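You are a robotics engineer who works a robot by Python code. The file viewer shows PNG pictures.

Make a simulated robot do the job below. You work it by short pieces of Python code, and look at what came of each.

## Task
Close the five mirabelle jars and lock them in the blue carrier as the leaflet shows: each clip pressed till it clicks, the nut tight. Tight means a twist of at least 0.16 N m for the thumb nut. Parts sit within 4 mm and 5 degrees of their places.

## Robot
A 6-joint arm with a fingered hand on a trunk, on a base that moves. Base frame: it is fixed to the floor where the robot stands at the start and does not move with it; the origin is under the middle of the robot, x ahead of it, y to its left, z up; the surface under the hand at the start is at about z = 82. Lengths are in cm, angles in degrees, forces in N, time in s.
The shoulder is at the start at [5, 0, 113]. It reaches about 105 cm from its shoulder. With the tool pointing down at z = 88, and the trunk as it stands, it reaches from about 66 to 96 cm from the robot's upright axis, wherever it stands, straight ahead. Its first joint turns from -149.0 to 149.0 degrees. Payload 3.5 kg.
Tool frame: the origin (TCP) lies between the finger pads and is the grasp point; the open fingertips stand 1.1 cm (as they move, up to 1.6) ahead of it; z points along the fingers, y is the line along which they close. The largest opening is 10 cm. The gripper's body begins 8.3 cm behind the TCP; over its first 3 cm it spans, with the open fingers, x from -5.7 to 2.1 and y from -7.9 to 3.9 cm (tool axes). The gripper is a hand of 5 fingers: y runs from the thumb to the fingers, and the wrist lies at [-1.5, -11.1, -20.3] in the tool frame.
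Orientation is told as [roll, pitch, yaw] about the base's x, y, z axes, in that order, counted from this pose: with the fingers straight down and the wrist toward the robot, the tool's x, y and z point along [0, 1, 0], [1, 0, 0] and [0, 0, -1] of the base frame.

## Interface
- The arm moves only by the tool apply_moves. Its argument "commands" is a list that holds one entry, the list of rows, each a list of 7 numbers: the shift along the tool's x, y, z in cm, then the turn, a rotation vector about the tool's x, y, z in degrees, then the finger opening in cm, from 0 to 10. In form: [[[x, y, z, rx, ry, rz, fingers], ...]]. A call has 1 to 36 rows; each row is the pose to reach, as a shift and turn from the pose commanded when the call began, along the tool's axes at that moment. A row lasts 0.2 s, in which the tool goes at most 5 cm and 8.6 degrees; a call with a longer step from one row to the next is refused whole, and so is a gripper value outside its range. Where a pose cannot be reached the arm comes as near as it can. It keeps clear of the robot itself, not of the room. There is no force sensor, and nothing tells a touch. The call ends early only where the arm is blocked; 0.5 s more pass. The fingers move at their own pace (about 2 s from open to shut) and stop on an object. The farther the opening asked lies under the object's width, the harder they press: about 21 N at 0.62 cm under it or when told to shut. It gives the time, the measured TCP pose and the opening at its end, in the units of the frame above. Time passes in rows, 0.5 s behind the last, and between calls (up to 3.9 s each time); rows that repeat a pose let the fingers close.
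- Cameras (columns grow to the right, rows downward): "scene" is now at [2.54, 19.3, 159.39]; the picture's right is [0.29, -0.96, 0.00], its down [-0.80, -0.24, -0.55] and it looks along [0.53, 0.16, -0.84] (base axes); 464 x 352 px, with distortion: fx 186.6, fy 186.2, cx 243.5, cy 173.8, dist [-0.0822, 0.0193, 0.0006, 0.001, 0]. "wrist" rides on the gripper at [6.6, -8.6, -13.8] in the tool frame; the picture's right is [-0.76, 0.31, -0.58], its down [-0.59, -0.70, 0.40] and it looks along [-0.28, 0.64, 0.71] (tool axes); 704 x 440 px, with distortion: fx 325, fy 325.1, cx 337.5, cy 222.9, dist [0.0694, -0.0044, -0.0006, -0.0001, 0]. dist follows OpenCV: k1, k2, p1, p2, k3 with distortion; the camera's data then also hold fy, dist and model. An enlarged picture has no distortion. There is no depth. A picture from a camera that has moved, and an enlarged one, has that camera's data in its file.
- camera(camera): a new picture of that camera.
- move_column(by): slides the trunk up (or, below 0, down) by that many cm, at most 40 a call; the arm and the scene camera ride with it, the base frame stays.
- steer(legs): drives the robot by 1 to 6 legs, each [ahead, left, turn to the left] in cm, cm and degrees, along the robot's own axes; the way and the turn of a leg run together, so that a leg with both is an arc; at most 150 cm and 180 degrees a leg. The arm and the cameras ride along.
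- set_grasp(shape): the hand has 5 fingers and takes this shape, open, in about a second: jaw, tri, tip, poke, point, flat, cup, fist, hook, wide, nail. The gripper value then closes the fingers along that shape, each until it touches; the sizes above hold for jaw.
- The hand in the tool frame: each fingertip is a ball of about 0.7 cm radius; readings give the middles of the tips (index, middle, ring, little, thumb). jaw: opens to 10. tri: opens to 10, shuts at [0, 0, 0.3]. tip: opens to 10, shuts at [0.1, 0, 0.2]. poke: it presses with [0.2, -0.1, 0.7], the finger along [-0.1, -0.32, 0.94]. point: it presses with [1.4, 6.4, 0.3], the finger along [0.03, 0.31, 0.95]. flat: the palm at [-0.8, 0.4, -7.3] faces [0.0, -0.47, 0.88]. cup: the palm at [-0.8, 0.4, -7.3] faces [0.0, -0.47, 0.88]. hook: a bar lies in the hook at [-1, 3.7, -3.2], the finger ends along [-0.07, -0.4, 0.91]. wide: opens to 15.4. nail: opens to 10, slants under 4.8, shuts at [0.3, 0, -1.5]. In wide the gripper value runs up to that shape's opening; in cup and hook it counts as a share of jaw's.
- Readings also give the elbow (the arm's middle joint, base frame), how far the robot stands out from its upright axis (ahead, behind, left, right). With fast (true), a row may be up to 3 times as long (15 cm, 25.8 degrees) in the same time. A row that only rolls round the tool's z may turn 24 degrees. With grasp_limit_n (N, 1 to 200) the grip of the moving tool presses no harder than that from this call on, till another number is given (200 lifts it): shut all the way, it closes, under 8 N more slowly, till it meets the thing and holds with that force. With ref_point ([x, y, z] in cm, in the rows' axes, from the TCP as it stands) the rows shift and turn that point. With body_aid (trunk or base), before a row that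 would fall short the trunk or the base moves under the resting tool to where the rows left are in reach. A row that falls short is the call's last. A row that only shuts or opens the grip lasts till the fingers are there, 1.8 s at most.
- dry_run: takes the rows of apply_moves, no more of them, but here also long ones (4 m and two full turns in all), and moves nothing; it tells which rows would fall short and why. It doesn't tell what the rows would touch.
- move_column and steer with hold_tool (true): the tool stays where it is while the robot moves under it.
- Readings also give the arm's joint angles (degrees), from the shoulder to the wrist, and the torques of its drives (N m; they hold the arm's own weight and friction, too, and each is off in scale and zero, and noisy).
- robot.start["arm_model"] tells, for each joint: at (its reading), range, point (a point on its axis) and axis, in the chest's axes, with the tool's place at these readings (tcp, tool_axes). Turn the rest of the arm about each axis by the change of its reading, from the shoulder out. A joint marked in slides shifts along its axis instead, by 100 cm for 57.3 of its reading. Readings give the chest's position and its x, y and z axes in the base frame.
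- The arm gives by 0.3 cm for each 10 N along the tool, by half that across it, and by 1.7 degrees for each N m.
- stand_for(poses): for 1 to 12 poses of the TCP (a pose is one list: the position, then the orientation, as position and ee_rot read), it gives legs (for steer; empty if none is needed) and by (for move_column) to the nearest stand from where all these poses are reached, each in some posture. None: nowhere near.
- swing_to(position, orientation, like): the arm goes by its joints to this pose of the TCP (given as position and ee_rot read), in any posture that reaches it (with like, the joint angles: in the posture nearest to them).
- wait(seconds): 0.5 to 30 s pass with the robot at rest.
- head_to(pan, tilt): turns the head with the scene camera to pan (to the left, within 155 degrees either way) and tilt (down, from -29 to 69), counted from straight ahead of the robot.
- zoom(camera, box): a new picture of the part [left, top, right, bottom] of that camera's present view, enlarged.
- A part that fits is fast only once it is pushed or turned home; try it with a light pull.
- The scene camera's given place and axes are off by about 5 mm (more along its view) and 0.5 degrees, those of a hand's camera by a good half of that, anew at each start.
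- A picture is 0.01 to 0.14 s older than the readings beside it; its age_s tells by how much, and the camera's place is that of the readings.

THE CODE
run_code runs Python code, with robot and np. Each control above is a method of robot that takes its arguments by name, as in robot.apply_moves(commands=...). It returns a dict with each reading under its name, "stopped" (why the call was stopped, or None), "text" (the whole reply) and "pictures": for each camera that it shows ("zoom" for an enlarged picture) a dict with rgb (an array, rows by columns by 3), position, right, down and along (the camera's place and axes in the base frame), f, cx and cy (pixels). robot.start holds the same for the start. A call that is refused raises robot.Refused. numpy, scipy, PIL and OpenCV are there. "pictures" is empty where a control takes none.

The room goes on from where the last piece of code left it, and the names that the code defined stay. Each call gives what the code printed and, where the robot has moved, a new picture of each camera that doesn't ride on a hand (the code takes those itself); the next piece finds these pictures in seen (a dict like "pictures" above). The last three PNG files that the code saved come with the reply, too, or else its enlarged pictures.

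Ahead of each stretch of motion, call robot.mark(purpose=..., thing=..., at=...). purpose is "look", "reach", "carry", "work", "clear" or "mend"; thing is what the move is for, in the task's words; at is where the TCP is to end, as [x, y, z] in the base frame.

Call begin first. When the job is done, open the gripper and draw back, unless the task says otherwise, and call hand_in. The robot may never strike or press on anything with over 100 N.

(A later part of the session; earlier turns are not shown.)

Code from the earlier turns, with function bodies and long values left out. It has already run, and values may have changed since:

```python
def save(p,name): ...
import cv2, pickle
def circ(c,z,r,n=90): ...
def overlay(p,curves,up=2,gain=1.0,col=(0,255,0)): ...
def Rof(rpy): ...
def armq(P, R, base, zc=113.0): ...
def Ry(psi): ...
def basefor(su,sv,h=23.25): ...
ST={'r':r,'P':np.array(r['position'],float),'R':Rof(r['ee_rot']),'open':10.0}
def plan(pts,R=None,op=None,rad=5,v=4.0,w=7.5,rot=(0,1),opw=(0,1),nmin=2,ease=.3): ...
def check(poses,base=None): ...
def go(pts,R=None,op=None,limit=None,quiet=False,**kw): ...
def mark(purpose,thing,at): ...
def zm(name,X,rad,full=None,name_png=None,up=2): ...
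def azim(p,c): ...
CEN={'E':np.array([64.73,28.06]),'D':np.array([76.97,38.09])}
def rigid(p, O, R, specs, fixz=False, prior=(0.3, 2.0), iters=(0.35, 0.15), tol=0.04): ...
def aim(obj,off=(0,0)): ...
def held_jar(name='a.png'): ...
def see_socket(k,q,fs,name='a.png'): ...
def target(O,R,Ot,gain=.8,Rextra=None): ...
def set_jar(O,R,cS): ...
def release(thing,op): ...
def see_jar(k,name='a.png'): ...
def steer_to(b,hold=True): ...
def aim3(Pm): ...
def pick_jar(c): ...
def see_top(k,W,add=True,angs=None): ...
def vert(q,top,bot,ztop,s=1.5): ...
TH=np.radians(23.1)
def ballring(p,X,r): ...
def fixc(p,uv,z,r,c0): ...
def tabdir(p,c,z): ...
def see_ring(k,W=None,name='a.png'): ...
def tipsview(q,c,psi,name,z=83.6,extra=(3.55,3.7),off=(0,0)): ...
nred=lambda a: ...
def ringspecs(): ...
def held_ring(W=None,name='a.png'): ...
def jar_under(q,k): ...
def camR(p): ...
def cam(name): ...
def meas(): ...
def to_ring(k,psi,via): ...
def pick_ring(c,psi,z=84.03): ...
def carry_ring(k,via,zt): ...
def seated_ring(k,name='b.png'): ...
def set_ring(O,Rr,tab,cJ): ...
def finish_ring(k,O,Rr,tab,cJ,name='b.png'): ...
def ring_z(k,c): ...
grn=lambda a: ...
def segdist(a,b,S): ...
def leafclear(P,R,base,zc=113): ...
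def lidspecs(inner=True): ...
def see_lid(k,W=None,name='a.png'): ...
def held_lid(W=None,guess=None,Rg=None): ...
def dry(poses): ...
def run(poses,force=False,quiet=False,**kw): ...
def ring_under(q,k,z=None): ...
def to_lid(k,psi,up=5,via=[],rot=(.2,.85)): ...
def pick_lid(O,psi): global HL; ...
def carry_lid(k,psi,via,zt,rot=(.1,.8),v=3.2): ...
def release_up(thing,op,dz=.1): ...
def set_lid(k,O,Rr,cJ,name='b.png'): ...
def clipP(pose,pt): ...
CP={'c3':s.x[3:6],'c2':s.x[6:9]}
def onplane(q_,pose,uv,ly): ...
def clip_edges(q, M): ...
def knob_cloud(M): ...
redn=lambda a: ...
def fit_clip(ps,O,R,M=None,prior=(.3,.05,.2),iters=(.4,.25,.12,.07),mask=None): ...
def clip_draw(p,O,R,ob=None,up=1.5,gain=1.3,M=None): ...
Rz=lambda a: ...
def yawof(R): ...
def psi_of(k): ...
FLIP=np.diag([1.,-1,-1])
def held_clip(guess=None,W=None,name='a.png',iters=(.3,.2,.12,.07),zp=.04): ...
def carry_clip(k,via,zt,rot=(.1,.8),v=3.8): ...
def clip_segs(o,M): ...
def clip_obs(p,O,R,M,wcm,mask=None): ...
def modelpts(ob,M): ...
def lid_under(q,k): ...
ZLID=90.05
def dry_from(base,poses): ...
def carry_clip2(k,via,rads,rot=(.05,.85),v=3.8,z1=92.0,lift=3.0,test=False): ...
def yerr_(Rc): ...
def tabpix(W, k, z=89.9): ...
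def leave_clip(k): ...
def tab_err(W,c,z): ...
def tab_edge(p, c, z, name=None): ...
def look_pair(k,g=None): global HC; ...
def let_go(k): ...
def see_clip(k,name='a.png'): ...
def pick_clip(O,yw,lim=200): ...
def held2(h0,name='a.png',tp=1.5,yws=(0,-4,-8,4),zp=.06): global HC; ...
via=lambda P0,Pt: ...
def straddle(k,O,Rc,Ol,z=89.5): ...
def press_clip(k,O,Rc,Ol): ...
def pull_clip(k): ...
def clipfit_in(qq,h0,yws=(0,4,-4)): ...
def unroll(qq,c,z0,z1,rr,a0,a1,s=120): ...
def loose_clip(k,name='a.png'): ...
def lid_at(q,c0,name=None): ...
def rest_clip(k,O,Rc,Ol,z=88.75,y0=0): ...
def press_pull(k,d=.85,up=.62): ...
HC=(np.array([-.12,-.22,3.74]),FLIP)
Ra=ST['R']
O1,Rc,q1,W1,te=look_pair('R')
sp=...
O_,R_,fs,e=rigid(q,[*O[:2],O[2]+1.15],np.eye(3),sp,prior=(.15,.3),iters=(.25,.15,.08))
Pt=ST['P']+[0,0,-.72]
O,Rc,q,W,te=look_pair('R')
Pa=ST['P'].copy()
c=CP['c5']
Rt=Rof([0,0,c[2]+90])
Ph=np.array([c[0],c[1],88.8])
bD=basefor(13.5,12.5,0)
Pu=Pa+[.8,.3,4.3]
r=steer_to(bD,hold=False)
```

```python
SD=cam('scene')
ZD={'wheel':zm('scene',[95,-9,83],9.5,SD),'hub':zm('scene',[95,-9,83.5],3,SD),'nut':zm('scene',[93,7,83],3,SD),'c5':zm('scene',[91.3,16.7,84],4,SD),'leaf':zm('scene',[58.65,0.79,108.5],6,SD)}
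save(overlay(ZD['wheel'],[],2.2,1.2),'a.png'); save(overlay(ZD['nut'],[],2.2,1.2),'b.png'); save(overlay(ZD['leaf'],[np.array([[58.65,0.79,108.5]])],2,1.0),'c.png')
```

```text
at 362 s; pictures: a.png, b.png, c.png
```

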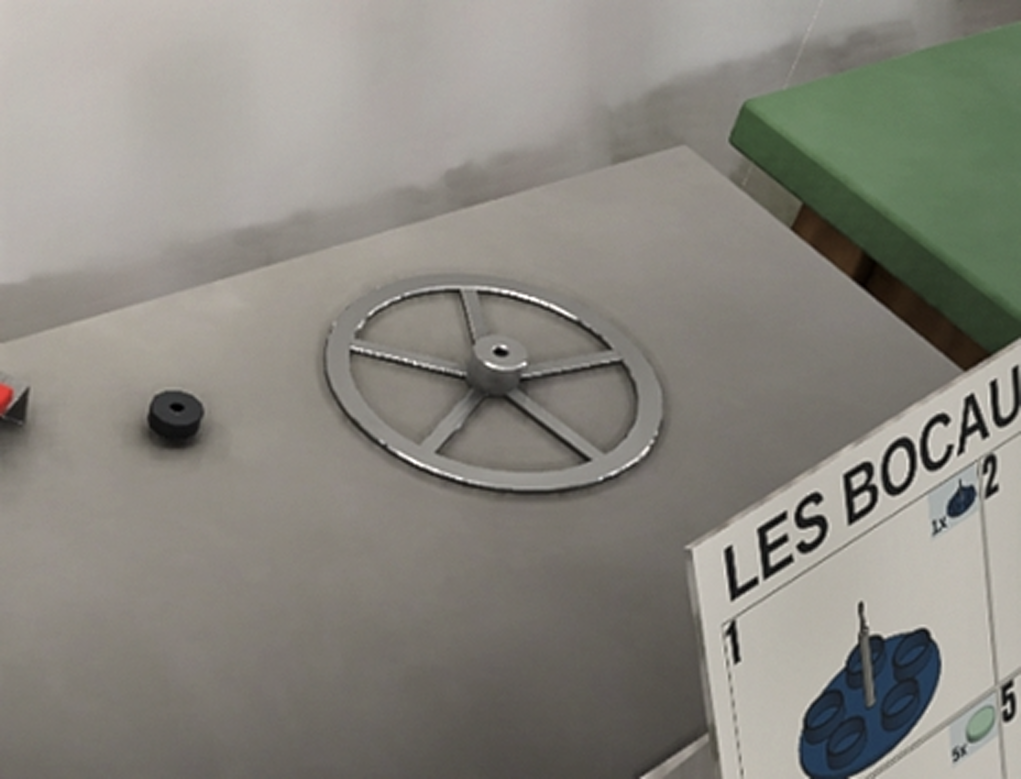

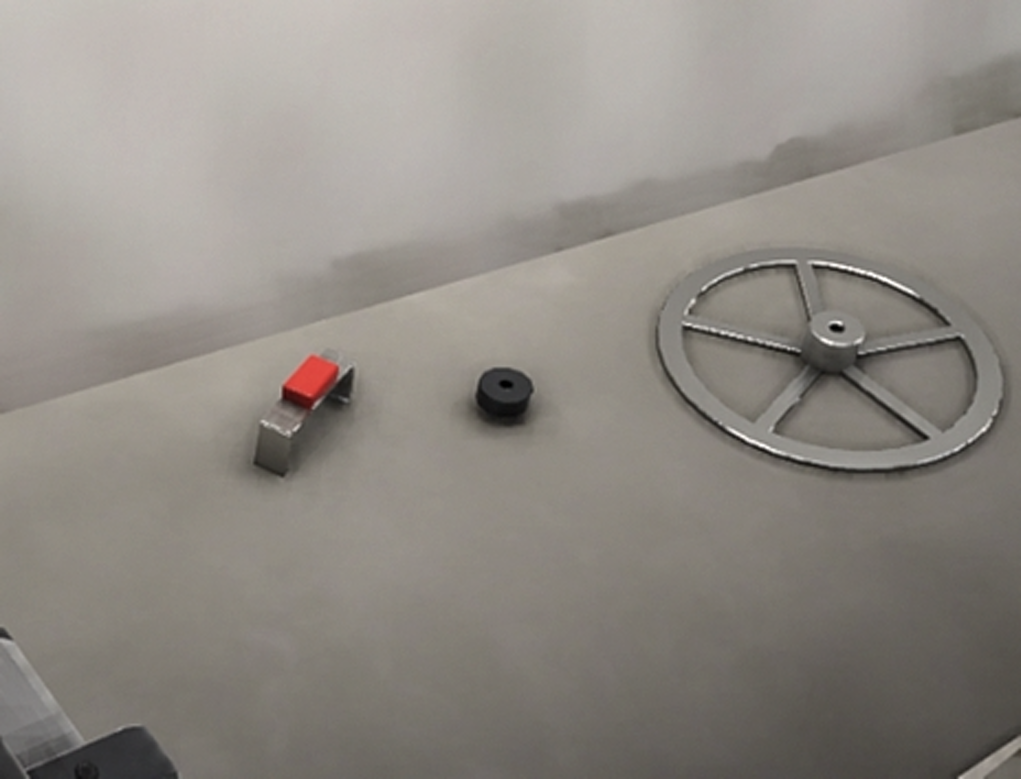

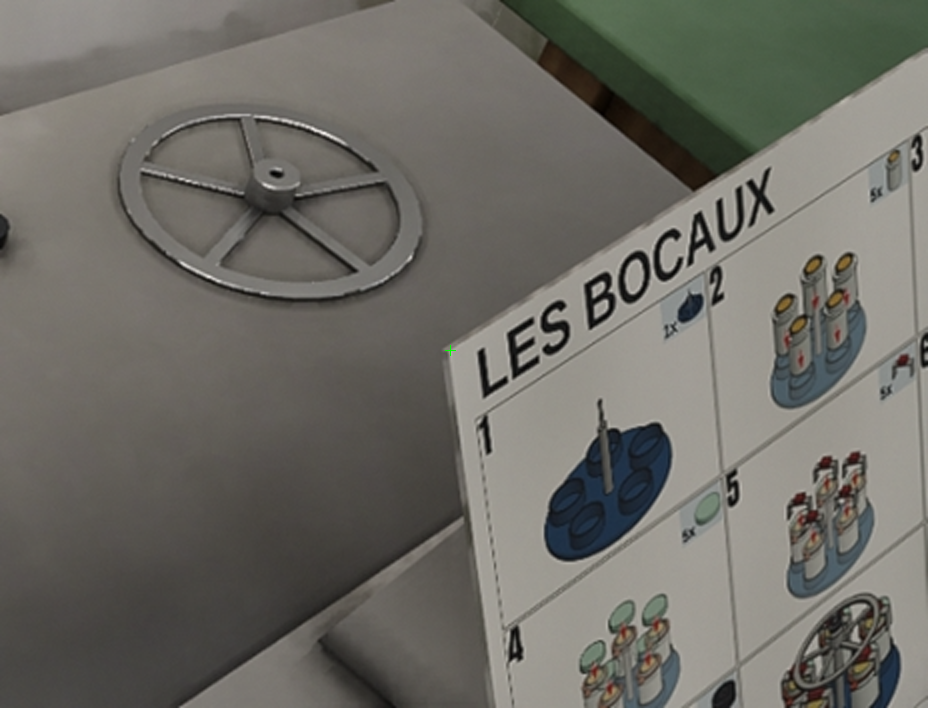

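```python
Pa=ST['P'].copy()
v2=Pa+(Ph-Pa)*.5; v2[2]=94.0
ps=plan([v2,Ph+[-1.2,1.2,2],Ph],Rt,3.2,rad=[6,2],rot=(0,.9),v=4.2,ease=.25)
print(len(ps),check(ps),np.min([leafclear(p[0],p[1],ST['r']['robot x, y, heading']) for p in ps],0)); r=run(ps)
O,yw=see_clip('c5'); WD=cam('wrist'); save(overlay(WD,[],1.5,1.1),'b.png')
```

```text
14 (np.True_, array([ 50.96, -71.84,  -2.11, -68.67]), array([ 79.47, -56.93,  34.14,   3.52])) [ 9.49 23.71]
t 365.8 pos [91.37, 16.83, 88.81] rot [0.0, -0.1, 55.0] open 3.35 | cmd [91.28 16.74 88.8 ] [ 0.    0.   55.06] | stop None q [7.1, 87.3, 0.0, 17.9, 34.2, -71.3, -68.8] tq [-0.21, 21.75, -0.4, -2.35, 0.7, 0.26, -0.07] zc 113.0
c5 [91.51 16.73 82.12] -35.3 0.91 46.44642857142857 was [ 91.28  16.74 -34.94]
at 366 s; pictures: scene, a.png, b.png
```

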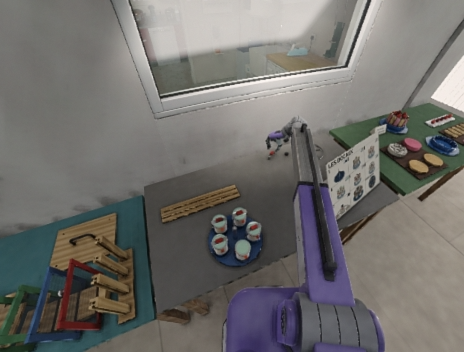

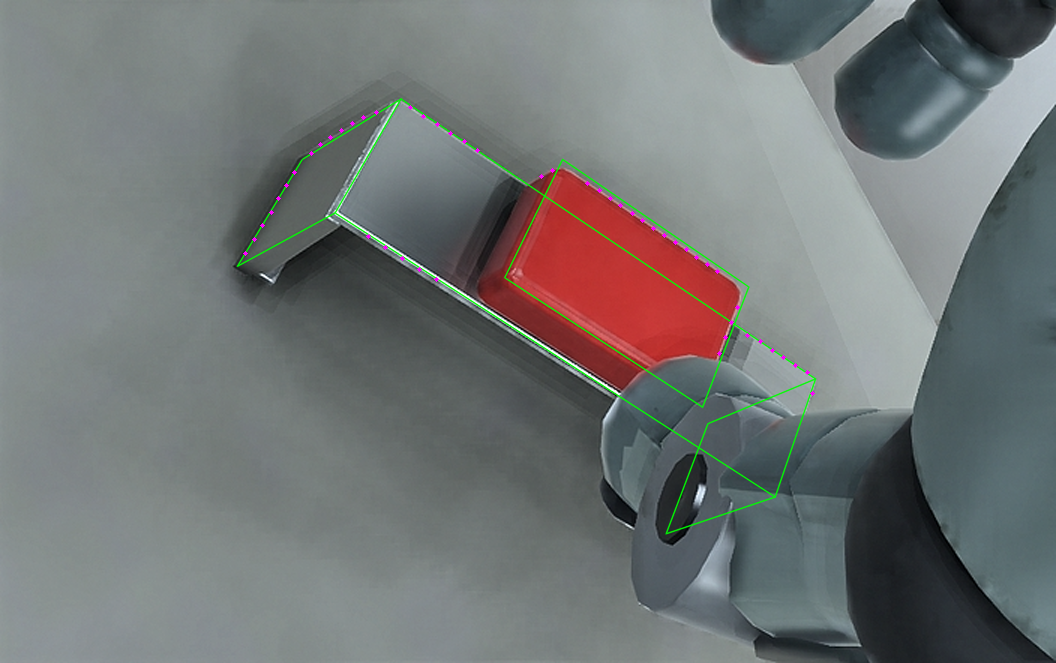

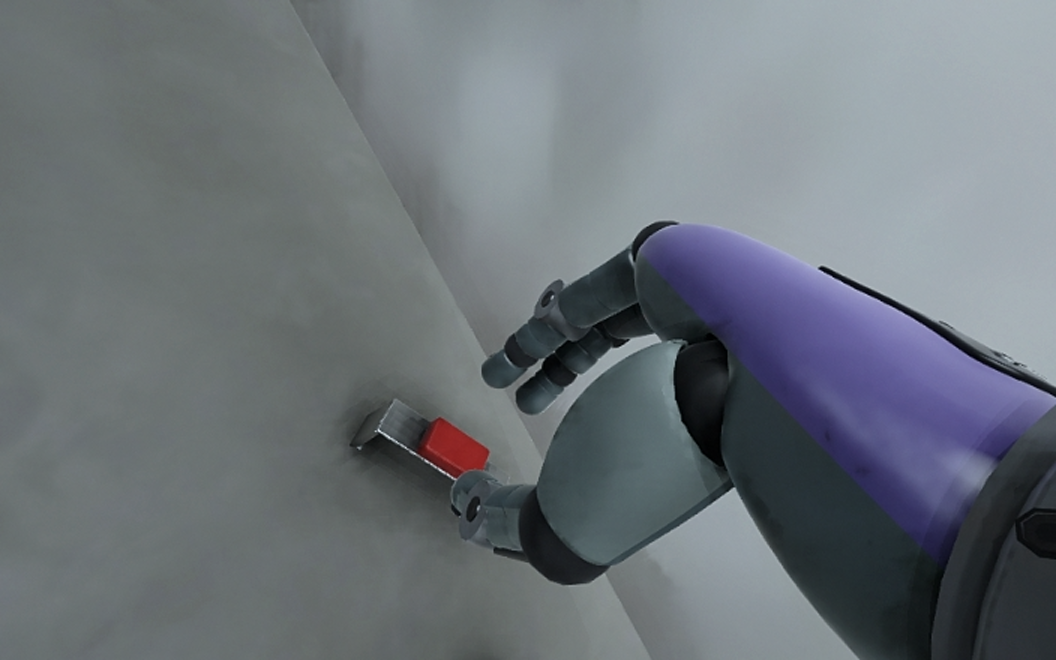

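```python
Rt=Rof([0,0,yw+90]); Pm=np.r_[O[:2]-(Rt@np.array([-.1,-.2,0]))[:2],O[2]+3.57]; Pt=aim3(Pm); mark('reach','clip',Pt)
ps=plan([Pt+[0,0,1.7],Pt],Rt,v=1.2,rad=.5,rot=(0,.5)); ps+=[(ps[-1][0],ps[-1][1],ps[-1][2]),(ps[-1][0],ps[-1][1],0.0)]
r=run(ps,grasp_limit_n=12); print(r['fingertips'])
O,Rc,q,W=held2([-.1,-.22,3.64],tp=.2)
```

```text
t 368.5 pos [91.43, 16.94, 85.7] rot [0.0, -0.1, 55.0] open 1.56 | cmd [91.48 16.99 85.55] [ 0.    0.   54.74] | stop None q [6.9, 85.0, 0.0, 18.1, 34.7, -69.2, -70.0] tq [-0.24, 21.65, -0.44, -2.65, 0.75, 0.27, -0.06] zc 113.0
[[0.77, 1.39, 0.35], [-0.91, 1.34, 0.31], [-2.33, -1.71, -4.2], [-3.24, -1.59, -4.88], [0.05, -1.34, 0.22]]
clip [91.66 16.81 82.08] yaw err 29.0 tilt [-0.92  0.11] 0.9 43 in tool [-0.21 -0.02  3.65] [-0.36 -0.75  2.85]
at 368 s; pictures: scene, a.png
```

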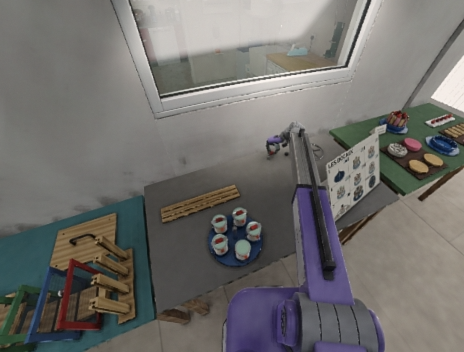

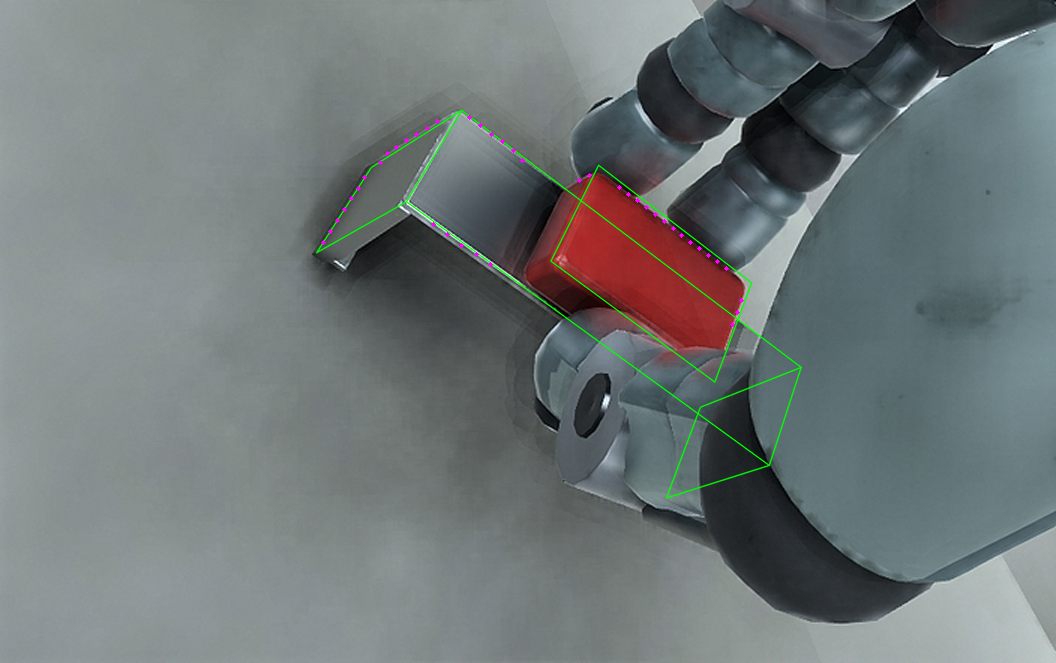

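```python
Pa=ST['P'].copy(); Rt=Rz(2.0)@Ry(0)
bE=basefor(-17.2,12.5,0); x_,y_,h_=ST['r']['robot x, y, heading']; dB=np.array([bE[0]-x_,bE[1]-y_,0])
Pe=np.r_[CEN['tF'],92.4]; Pm=np.r_[CEN['tF']+[.3,.15],101.4]-dB
print(np.round(armq(Pe,Rt,bE),1),np.round(armq(Pm,Rt,[x_,y_,h_]),1))
mark('carry','clip',Pe)
ps=plan([Pa+[0,0,3.5],Pm+(Pa-Pm)*[.45,.45,.25],Pm],Rt,rad=[3,6],rot=(.1,.9),v=3.8,ease=.25)
print(len(ps),check(ps),np.min([leafclear(p[0],p[1],ST['r']['robot x, y, heading']) for p in ps],0)); r=run(ps)
assert r['opening']>.6
O,Rc,q,W=held2([-.15,-.2,3.62],name='b.png')
assert abs(HC[0][2]-3.62)<.2
r=steer_to(bE,hold=False)
O,Rc,q,W=held2(HC[0])
```

```text
[ 49.6 -52.7  -2.5   4.1] [ 50.7 -62.9  -2.2   3.6]
16 (np.True_, array([ 50.66, -70.79,  -2.2 , -69.29]), array([ 79.76, -60.87,  34.39,   3.6 ])) [ 9.51 23.85]
t 372.7 pos [60.79, 46.19, 101.52] rot [-0.1, -0.3, 25.2] open 1.16 | cmd [ 60.7  46.2 101.4] [ 0.   0.  25.1] | stop None q [-28.1, 100.0, 0.0, 1.4, -1.9, -62.7, 3.2] tq [0.43, 13.63, -0.05, 4.46, 0.07, 0.85, -0.2] zc 112.92
clip [60.71 46.06 97.83] yaw err -0.4 tilt [0.7  0.98] 1.0 43 in tool [-0.1  -0.16  3.6 ] [ 1.31 -0.57  2.49]
t: 375.0
position: [32.74, 34.44, 101.44]
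ee_rot: [-0.1, -0.3, 25.2]
opening: 1.08
shape: tri
fingertips: [[0.84, 1.21, 0.29], [-0.83, 1.14, 0.47], [-2.32, -1.92, -5.43], [-3.18, -1.69, -6.32], [0.0, -1.42, 0.3]]
joint angles: [-28.1, 100.0, 0.0, 1.4, -2.0, -62.7, 3.2]
joint torques: [0.37, 14.64, 0.05, 4.31, 0.13, 0.74, -0.16]
elbow: [14.44, 23.93, 119.69]
trunk travel left (down, up): [-62.5, 8.5]
robot x, y, heading: [-25.61, 4.78, -0.1]
stands out: [63.5, 33.0, 33.4, 31.0]
chest position: [-25.71, 4.97, 113.04]
chest axes: [[1.0, -0.0009, -0.0004], [0.0009, 1.0, -0.0013], [0.0004, 0.0013, 1.0]]
head pan, tilt: [0.1, 48.0]
clip [32.65 34.28 97.84] yaw err -1.2 tilt [-0.61  0.21] 0.98 43 in tool [-0.11 -0.16  3.57] [-0.18 -0.41  3.28]
at 375 s; pictures: scene, b.png, a.png
```

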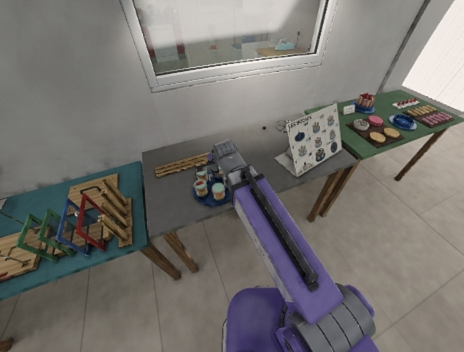

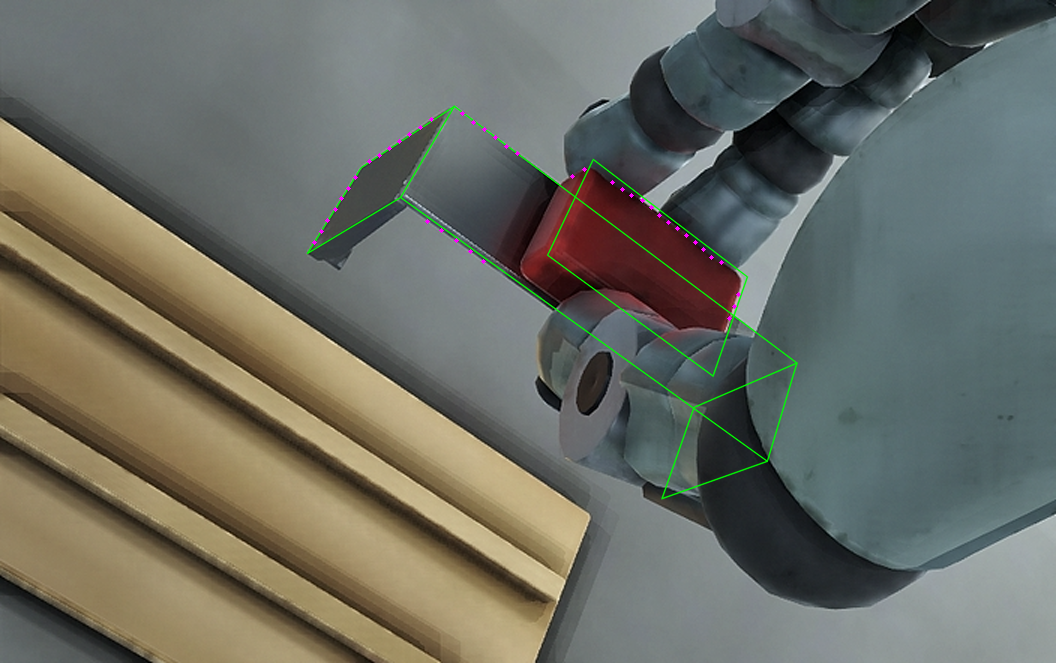

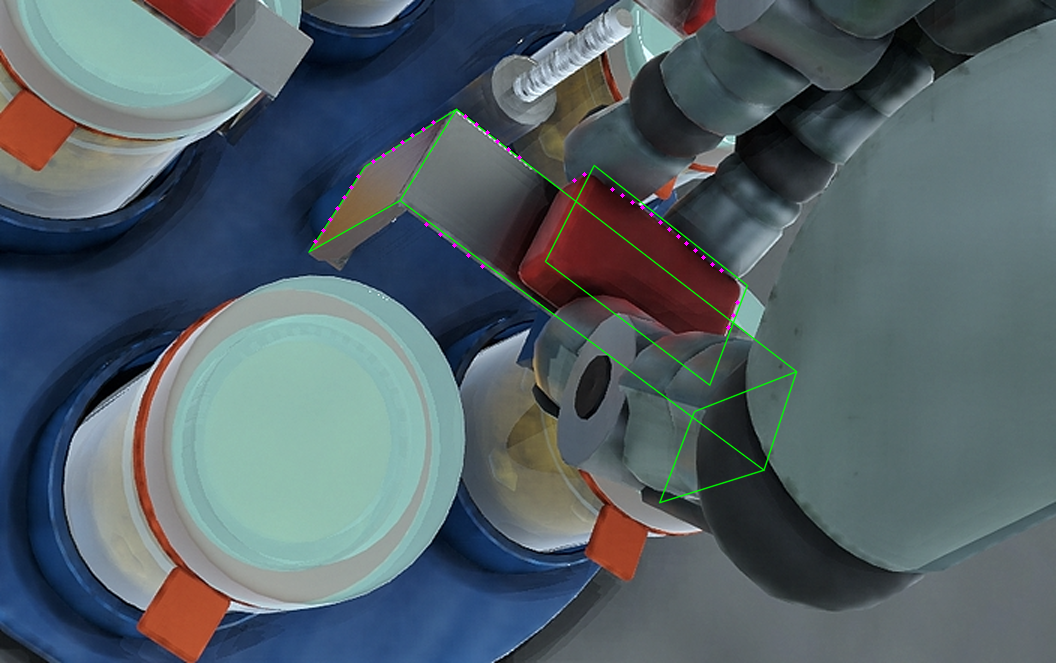

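```python
WE=W; ZE={'stud':zm('wrist',[39.41,37.38,94.5],2.6,W),'F':zm('wrist',[*CEN['tF'],90.5],3.6,W)}
Ol,fs=lid_under(ZE['F'],'F'); 
pz=zm('wrist',np.r_[CEN['tF']+3.5*np.array([np.cos(TH+np.pi),np.sin(TH+np.pi)]),89.95],1.8,W); print('tab',tab_edge(pz,Ol,89.95))
assert np.linalg.norm(Ol[:2]-CEN['tF'])<.6
Pt,Rt=target(O,Rc,[*Ol[:2],91.8],Rextra=Rz(-yerr_(Rc))); mark('carry','clip',Pt-[0,0,3])
r=run(plan([Pt],Rt,v=1.8,rot=(0,.7)))
O,Rc,q,W=held2(HC[0]); CEN['tF']=Ol[:2].copy(); Ol,fs=lid_under(q,'F')
```

```text
lid [32.17 34.21 90.09] 1.2 [16, 8, 37] was [32.34 34.25]
tab (array([-2.7, -2.7]), np.float64(-2.9), np.float64(1.2))
t 376.4 pos [32.21, 34.35, 95.45] rot [0.5, -0.2, 26.5] open 1.07 | cmd [32.29 34.36 95.4 ] [ 0.26  0.07 26.39] | stop None q [-27.8, 93.2, 0.0, 0.7, -0.5, -56.1, 1.8] tq [-0.23, 14.37, -0.24, 0.77, 0.02, 0.91, -0.01] zc 113.04
clip [32.21 34.21 91.83] yaw err 0.1 tilt [-0.33 -0.1 ] 1.0 43 in tool [-0.14 -0.13  3.58] [-0.2  -0.56  3.26]
lid [32.13 34.28 89.79] 1.31 [16, 36] was [32.17 34.21]
at 376 s; pictures: scene, a.png
```

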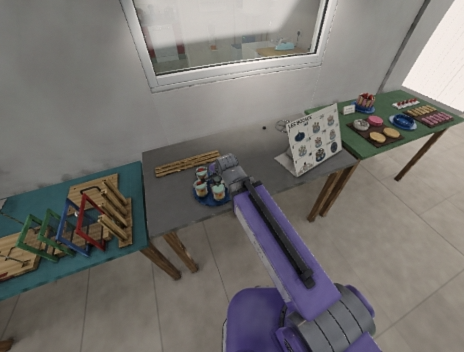

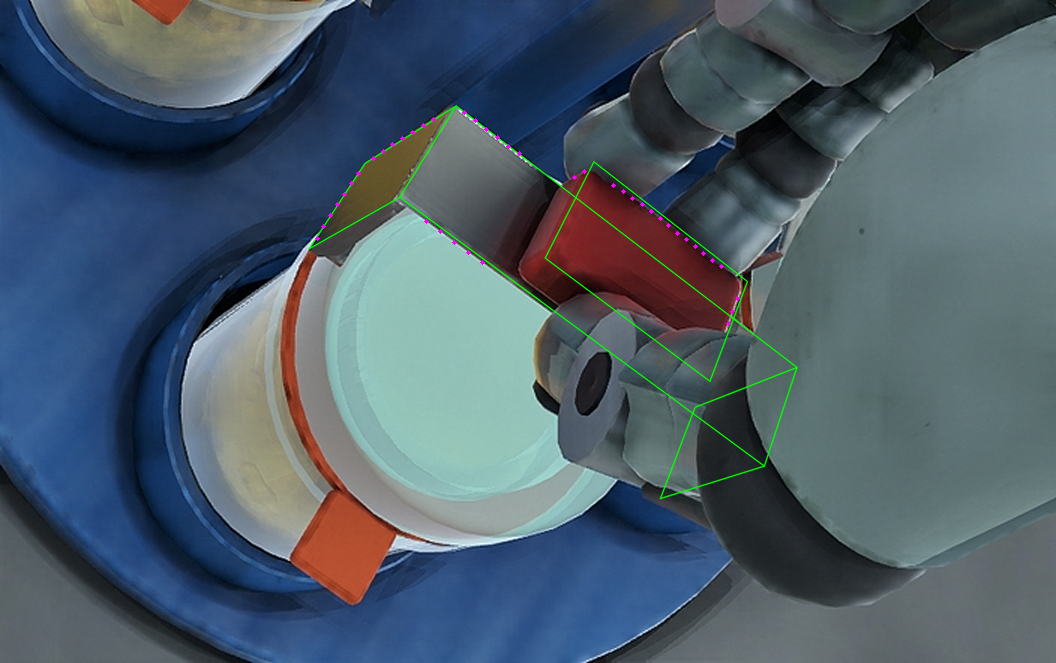

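```python
import io,contextlib
def lid_best(q,k,name=None):
    c0=CEN['t'+k].copy(); res=[]
    sp=[(0,2.85,None,lambda q_:azim(q_,(0,0))+np.linspace(-15,45,24)),(1.07,2.85,None,lambda q_:azim(q_,(0,0))+np.linspace(98,112,8)),(.7,2.2,None,lambda q_:azim(q_,(0,0))+np.linspace(-20,115,50))]
    for dx in (-.3,0,.3):
        for dy in (-.25,0,.25):
            try:
                O_,R_,fs,e=rigid(q,[c0[0]+dx,c0[1]+dy,ZLID],np.eye(3),sp,prior=(.05,.1),iters=(.25,.15,.08)); res.append((e-.01*sum(len(f['uv']) for f in fs),e,O_,fs))
            except Exception: pass
    res.sort(key=lambda t:t[0]); _,e,O_,fs=res[0]; print('lid',O_,round(e,2),[len(f['uv']) for f in fs])
    if name:
        im=overlay(q,[circ(O_,O_[2],2.85,90),circ(O_,O_[2]+1.07,2.85,90)],1.5,1.2)
        for f in fs:
            for u in (f['uv']+.5)*1.5-.5: cv2.circle(im,(int(round(u[0])),int(round(u[1]))),2,(255,0,255),-1)
        save(im,name)
    return O_
Ol=lid_best(q,'F','a.png'); Ol0=lid_best(ZE['F'],'F','b.png')
pz=zm('wrist',np.r_[Ol[:2]+3.5*np.array([np.cos(TH+np.pi),np.sin(TH+np.pi)]),89.95],1.8,W); print('tab',tab_edge(pz,Ol,89.95))
```

```text
lid [32.39 34.19 90.08] 0.36 [23, 6, 42]
lid [32.37 34.18 90.1 ] 0.33 [24, 8, 46]
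tab (array([-2.4, -2.8]), np.float64(-4.6), np.float64(1.2))
at 376 s; pictures: a.png, b.png
```

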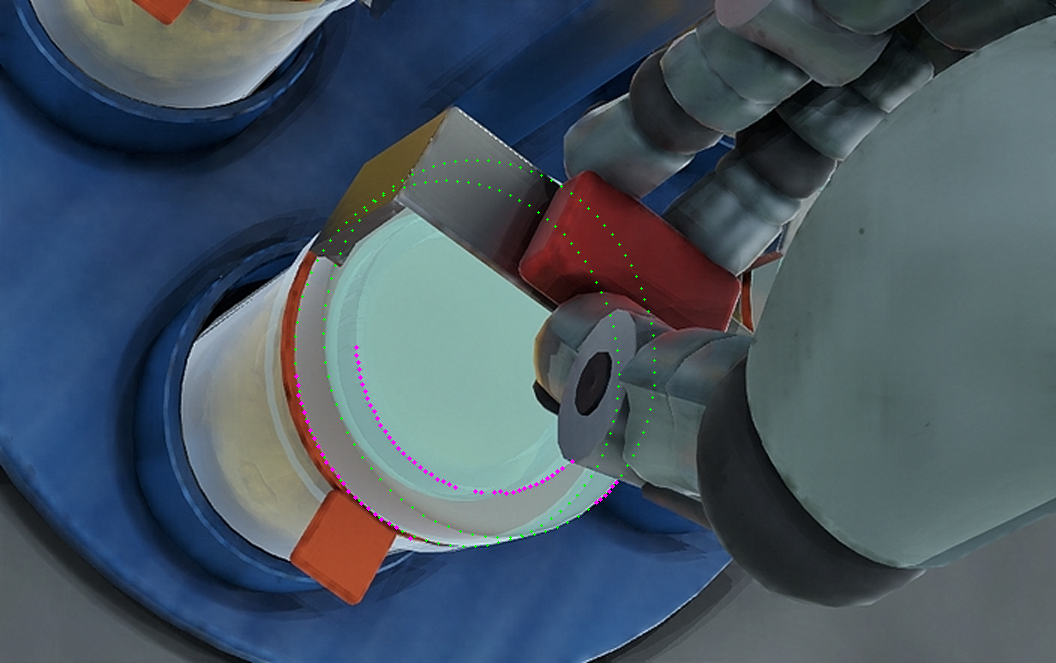

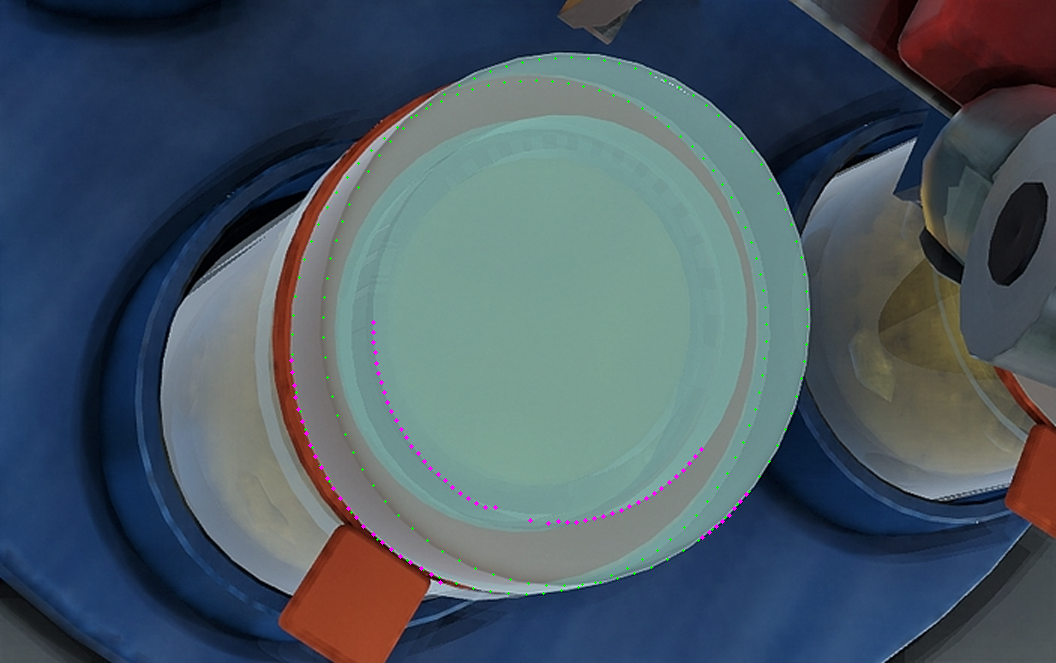

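```python
CEN['tF']=Ol[:2].copy()
O,Rc,Ol,te=rest_clip('F',O,Rc,Ol,z=88.72,y0=-2.0); print(ST['r']['fingertips'])
```

```text
t 378.3 pos [32.5, 34.32, 92.38] rot [0.6, 0.4, 24.5] open 1.07 | cmd [32.49 34.35 92.29] [ 0.3   0.34 24.32] | stop None q [-28.1, 89.8, 0.0, 0.9, -2.0, -53.2, 4.5] tq [0.83, 12.57, 0.06, -0.34, -0.1, 0.43, -0.11] zc 113.04
clip [32.32 34.27 88.82] yaw err -1.8 tilt [ 0.38 -0.6 ] 0.98 43 in tool [-0.06 -0.14  3.56] [-0.35  0.05  3.14]
tab (array([-2.6, -2.3]), np.float64(-4.9), np.float64(1.21))
lid [32.39 34.22 90.01] 0.53 [25, 12, 29]
[[0.84, 1.21, 0.29], [-0.83, 1.14, 0.47], [-2.32, -1.92, -5.43], [-3.18, -1.69, -6.32], [0.0, -1.42, 0.3]]
at 378 s; pictures: scene, a.png
```

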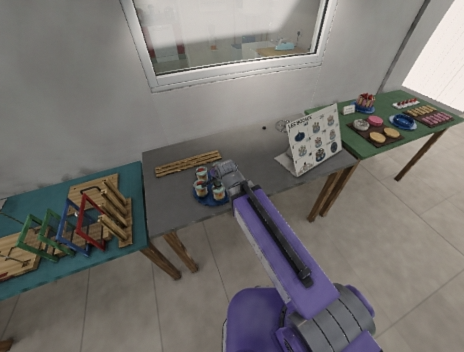

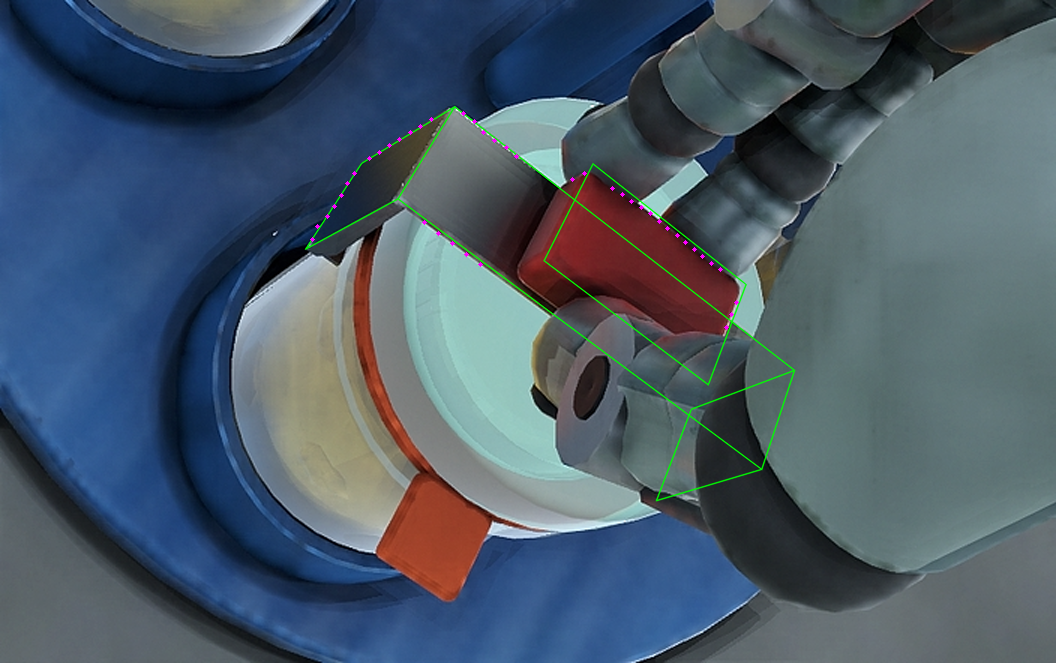

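```python
Pa=ST['P'].copy(); Ra=ST['R']; mark('work','clip',Pa-[0,0,.72])
r=run([(Pa-[0,0,z],Ra,0) for z in (.03,.06,.1,.2,.45,.72,.72)],grasp_limit_n=20); print(r['fingertips'])
O1,Rc,q1,W1,te=look_pair('F'); l1=lid_at(q1,O1); save(overlay(q1,[],1.5,1.3),'b.png')
Pt=Pa+[0,0,.62]; mark('work','clip',Pt)
r=run(plan([Pt],v=.5,ease=0),grasp_limit_n=12)
O,Rc,q,W,te=look_pair('F')
```

```text
t 379.9 pos [32.46, 34.36, 92.33] rot [0.7, 0.4, 24.5] open 1.21 | cmd [32.49 34.35 91.57] [ 0.3   0.34 24.32] | stop None q [-28.1, 89.7, 0.0, 1.0, -2.0, -53.2, 4.5] tq [0.35, 4.31, -0.09, -0.47, -0.17, -0.92, -0.28] zc 112.9
[[0.84, 1.21, 0.29], [-1.08, 1.05, 0.25], [-2.32, -1.92, -5.43], [-3.18, -1.69, -6.32], [0.03, -1.34, 0.32]]
clip [32.28 34.26 88.82] yaw err -2.3 tilt [ 0.64 -0.85] 0.96 43 in tool [-0.11 -0.15  3.51] [-0.22  0.33  3.72]
tab (array([-3. , -2.4]), np.float64(-4.9), np.float64(1.21))
lid [32.35 34.22 90.05] 0.66 [26, 11, 27]
t 381.0 pos [32.34, 34.37, 92.97] rot [0.7, 0.5, 24.5] open 0.94 | cmd [32.49 34.35 92.91] [ 0.3   0.34 24.32] | stop None q [-28.1, 90.4, 0.0, 0.9, -2.0, -53.9, 4.5] tq [0.25, 14.56, -0.04, 0.09, 0.07, 0.85, -0.15] zc 113.04
clip [32.04 34.14 89.48] yaw err -2.4 tilt [ 1.83 -0.18] 0.98 43 in tool [-0.06 -0.25  3.52] [1.08 0.28 3.74]
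tab (array([-2. , -2.2]), np.float64(-5.6), np.float64(1.18))
at 381 s; pictures: scene, b.png, a.png
```

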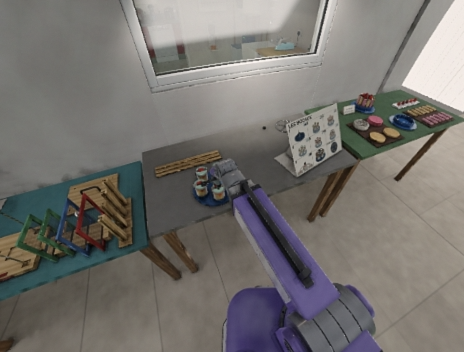

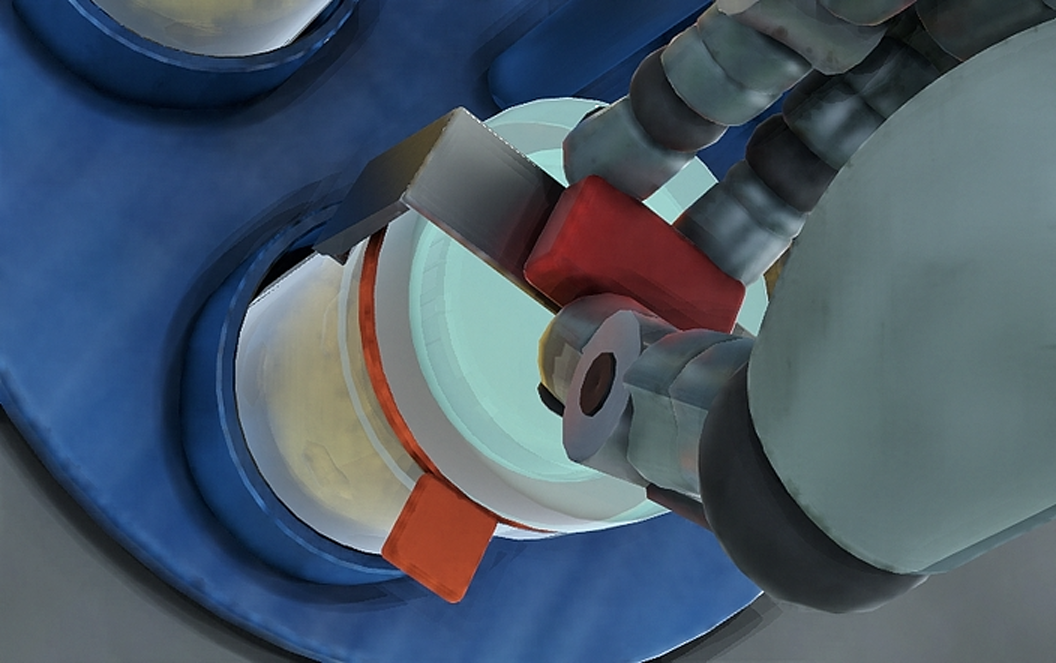

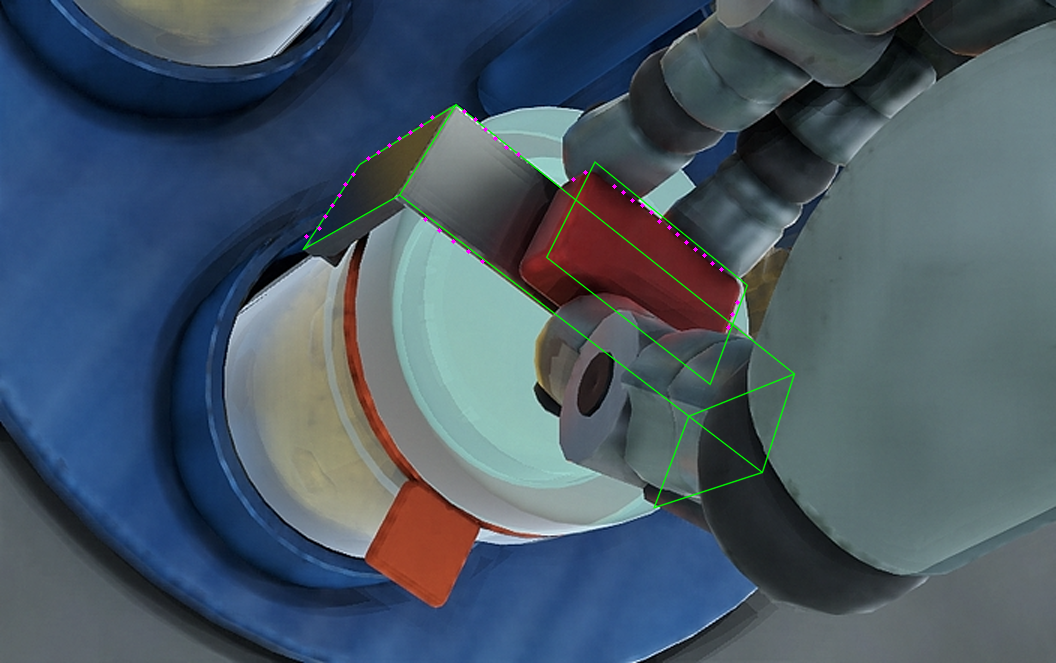

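```python
Pa=ST['P']+[0,0,-.5]; Ra=ST['R']; mark('mend','clip',Pa)
r=run([(Pa+[0,0,.2],Ra,0),(Pa,Ra,0),(Pa,Ra,2.4)],grasp_limit_n=8)
O,Rc,q=loose_clip('F','b.png'); Ol=lid_at(q,O)
Rt=Ry(yerr_(Rc)); Pt=aim3(O-Rt@np.array([-.12,-.2,3.78]))+[0,0,.06]; print(Pt-ST['P'])
assert np.linalg.norm(Pt-ST['P'])<.7
mark('mend','clip',Pt)
r=run([(Pt+[0,0,.05],Rt,2.4),(Pt,Rt,2.4),(Pt,Rt,2.4),(Pt,Rt,0),(Pt,Rt,0)],grasp_limit_n=8)
HC=(np.array([-.12,-.22,3.76]),FLIP)
O,Rc,q,W,te=look_pair('F'); Ol=lid_at(q,O); print(r['fingertips'])
```

```text
t 382.9 pos [32.37, 34.39, 92.4] rot [0.7, 0.5, 24.5] open 2.4 | cmd [32.49 34.35 92.41] [ 0.3   0.34 24.32] | stop None q [-28.1, 89.9, 0.0, 0.9, -2.0, -53.3, 4.5] tq [0.45, 14.52, -0.13, -0.82, 0.01, 0.83, -0.07] zc 113.05
clip [32.3  34.11 88.98] -2.0 [ 0.26 -0.47] 0.9583333333333334 in tool [-0.13 -0.11  3.5 ]
tab (array([-2.6, -2.1]), np.float64(-1.2), np.float64(1.22))
lid [32.36 34.07 90.09] 0.57 [24, 16, 22]
[0.05 0.04 0.34]
t 385.0 pos [32.44, 34.48, 92.82] rot [0.1, 0.1, 21.2] open 1.43 | cmd [32.54 34.39 92.75] [ 0.    0.   21.13] | stop None q [-29.1, 90.1, 0.0, 0.9, -5.8, -53.5, 9.8] tq [0.17, 14.48, 0.01, -0.51, -0.03, 0.71, -0.11] zc 113.05
clip [32.23 34.29 89.  ] yaw err -7.2 tilt [1.16 0.55] 1.0 43 in tool [-0.08 -0.25  3.76] [ 1.14 -0.25  5.3 ]
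tab (array([-2.5, -2.1]), np.float64(-6.1), np.float64(1.21))
lid [32.34 34.3  90.06] 0.53 [26, 15, 28]
[[0.79, 1.33, 0.43], [-0.86, 1.23, 0.35], [-2.33, -1.87, -4.48], [-3.22, -1.7, -5.29], [0.19, -1.41, 0.23]]
at 385 s; pictures: scene, b.png, a.png
```

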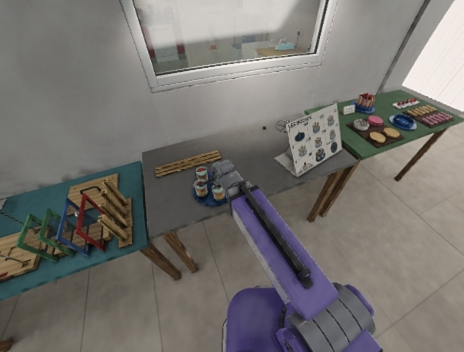

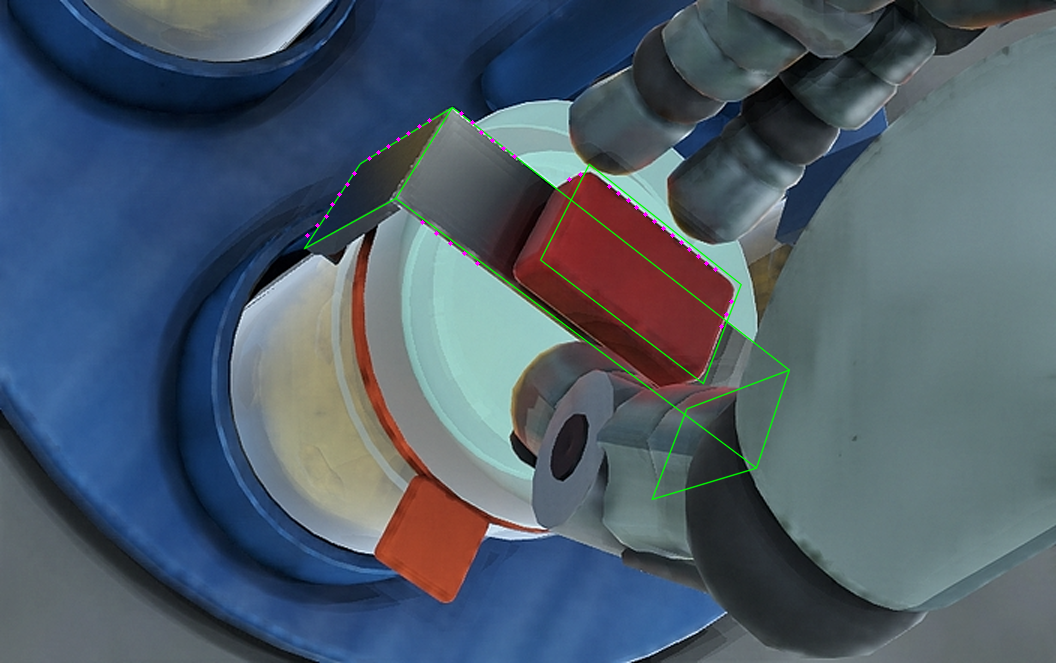

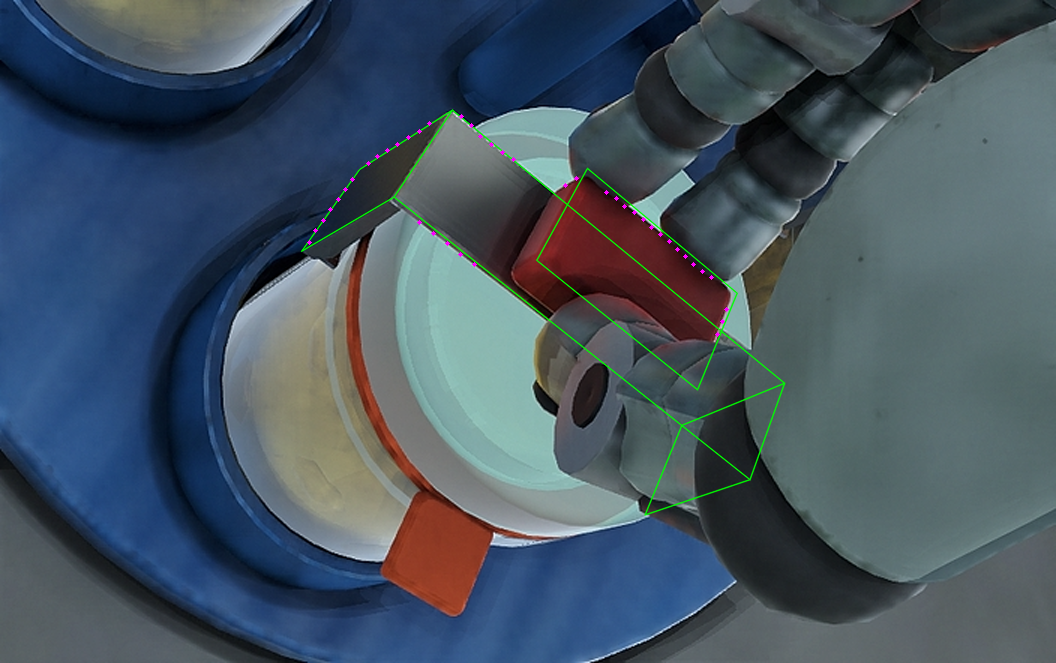

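```python
Pa=ST['P'].copy(); Ra=ST['R'].copy(); d=np.r_[np.clip(Ol[:2]-O[:2],-.08,.08),0]; mark('work','clip',Pa+d-[0,0,.28])
r=run([(Pa+d/2,Rz(2.4)@Ra,0),(Pa+d,Rz(4.8)@Ra,0),(Pa+d-[0,0,.28],Rz(4.8)@Ra,0)])
O,Rc,q,W,te=look_pair('F'); Ol=lid_at(q,O); print(r['fingertips'])
```

```text
t 385.9 pos [32.62, 34.38, 92.61] rot [0.0, 0.1, 25.8] open 1.12 | cmd [32.62 34.39 92.47] [ 0.    0.   25.93] | stop None q [-28.1, 90.0, 0.0, 1.0, -1.7, -53.1, 2.8] tq [0.01, 12.42, -0.11, 0.03, -0.19, 0.6, -0.12] zc 113.06
clip [32.32 34.35 88.79] yaw err -1.1 tilt [ 0.25 -0.2 ] 0.98 43 in tool [ 0.01 -0.28  3.76] [0.06 0.28 3.74]
tab (array([-3. , -2.1]), np.float64(-6.0), np.float64(1.21))
lid [32.41 34.33 89.99] 0.6 [26, 16, 29]
[[0.88, 1.23, 0.33], [-0.85, 1.06, 0.4], [-2.3, -2.0, -5.42], [-3.18, -1.73, -6.15], [0.14, -1.55, 0.25]]
at 386 s; pictures: scene, a.png
```

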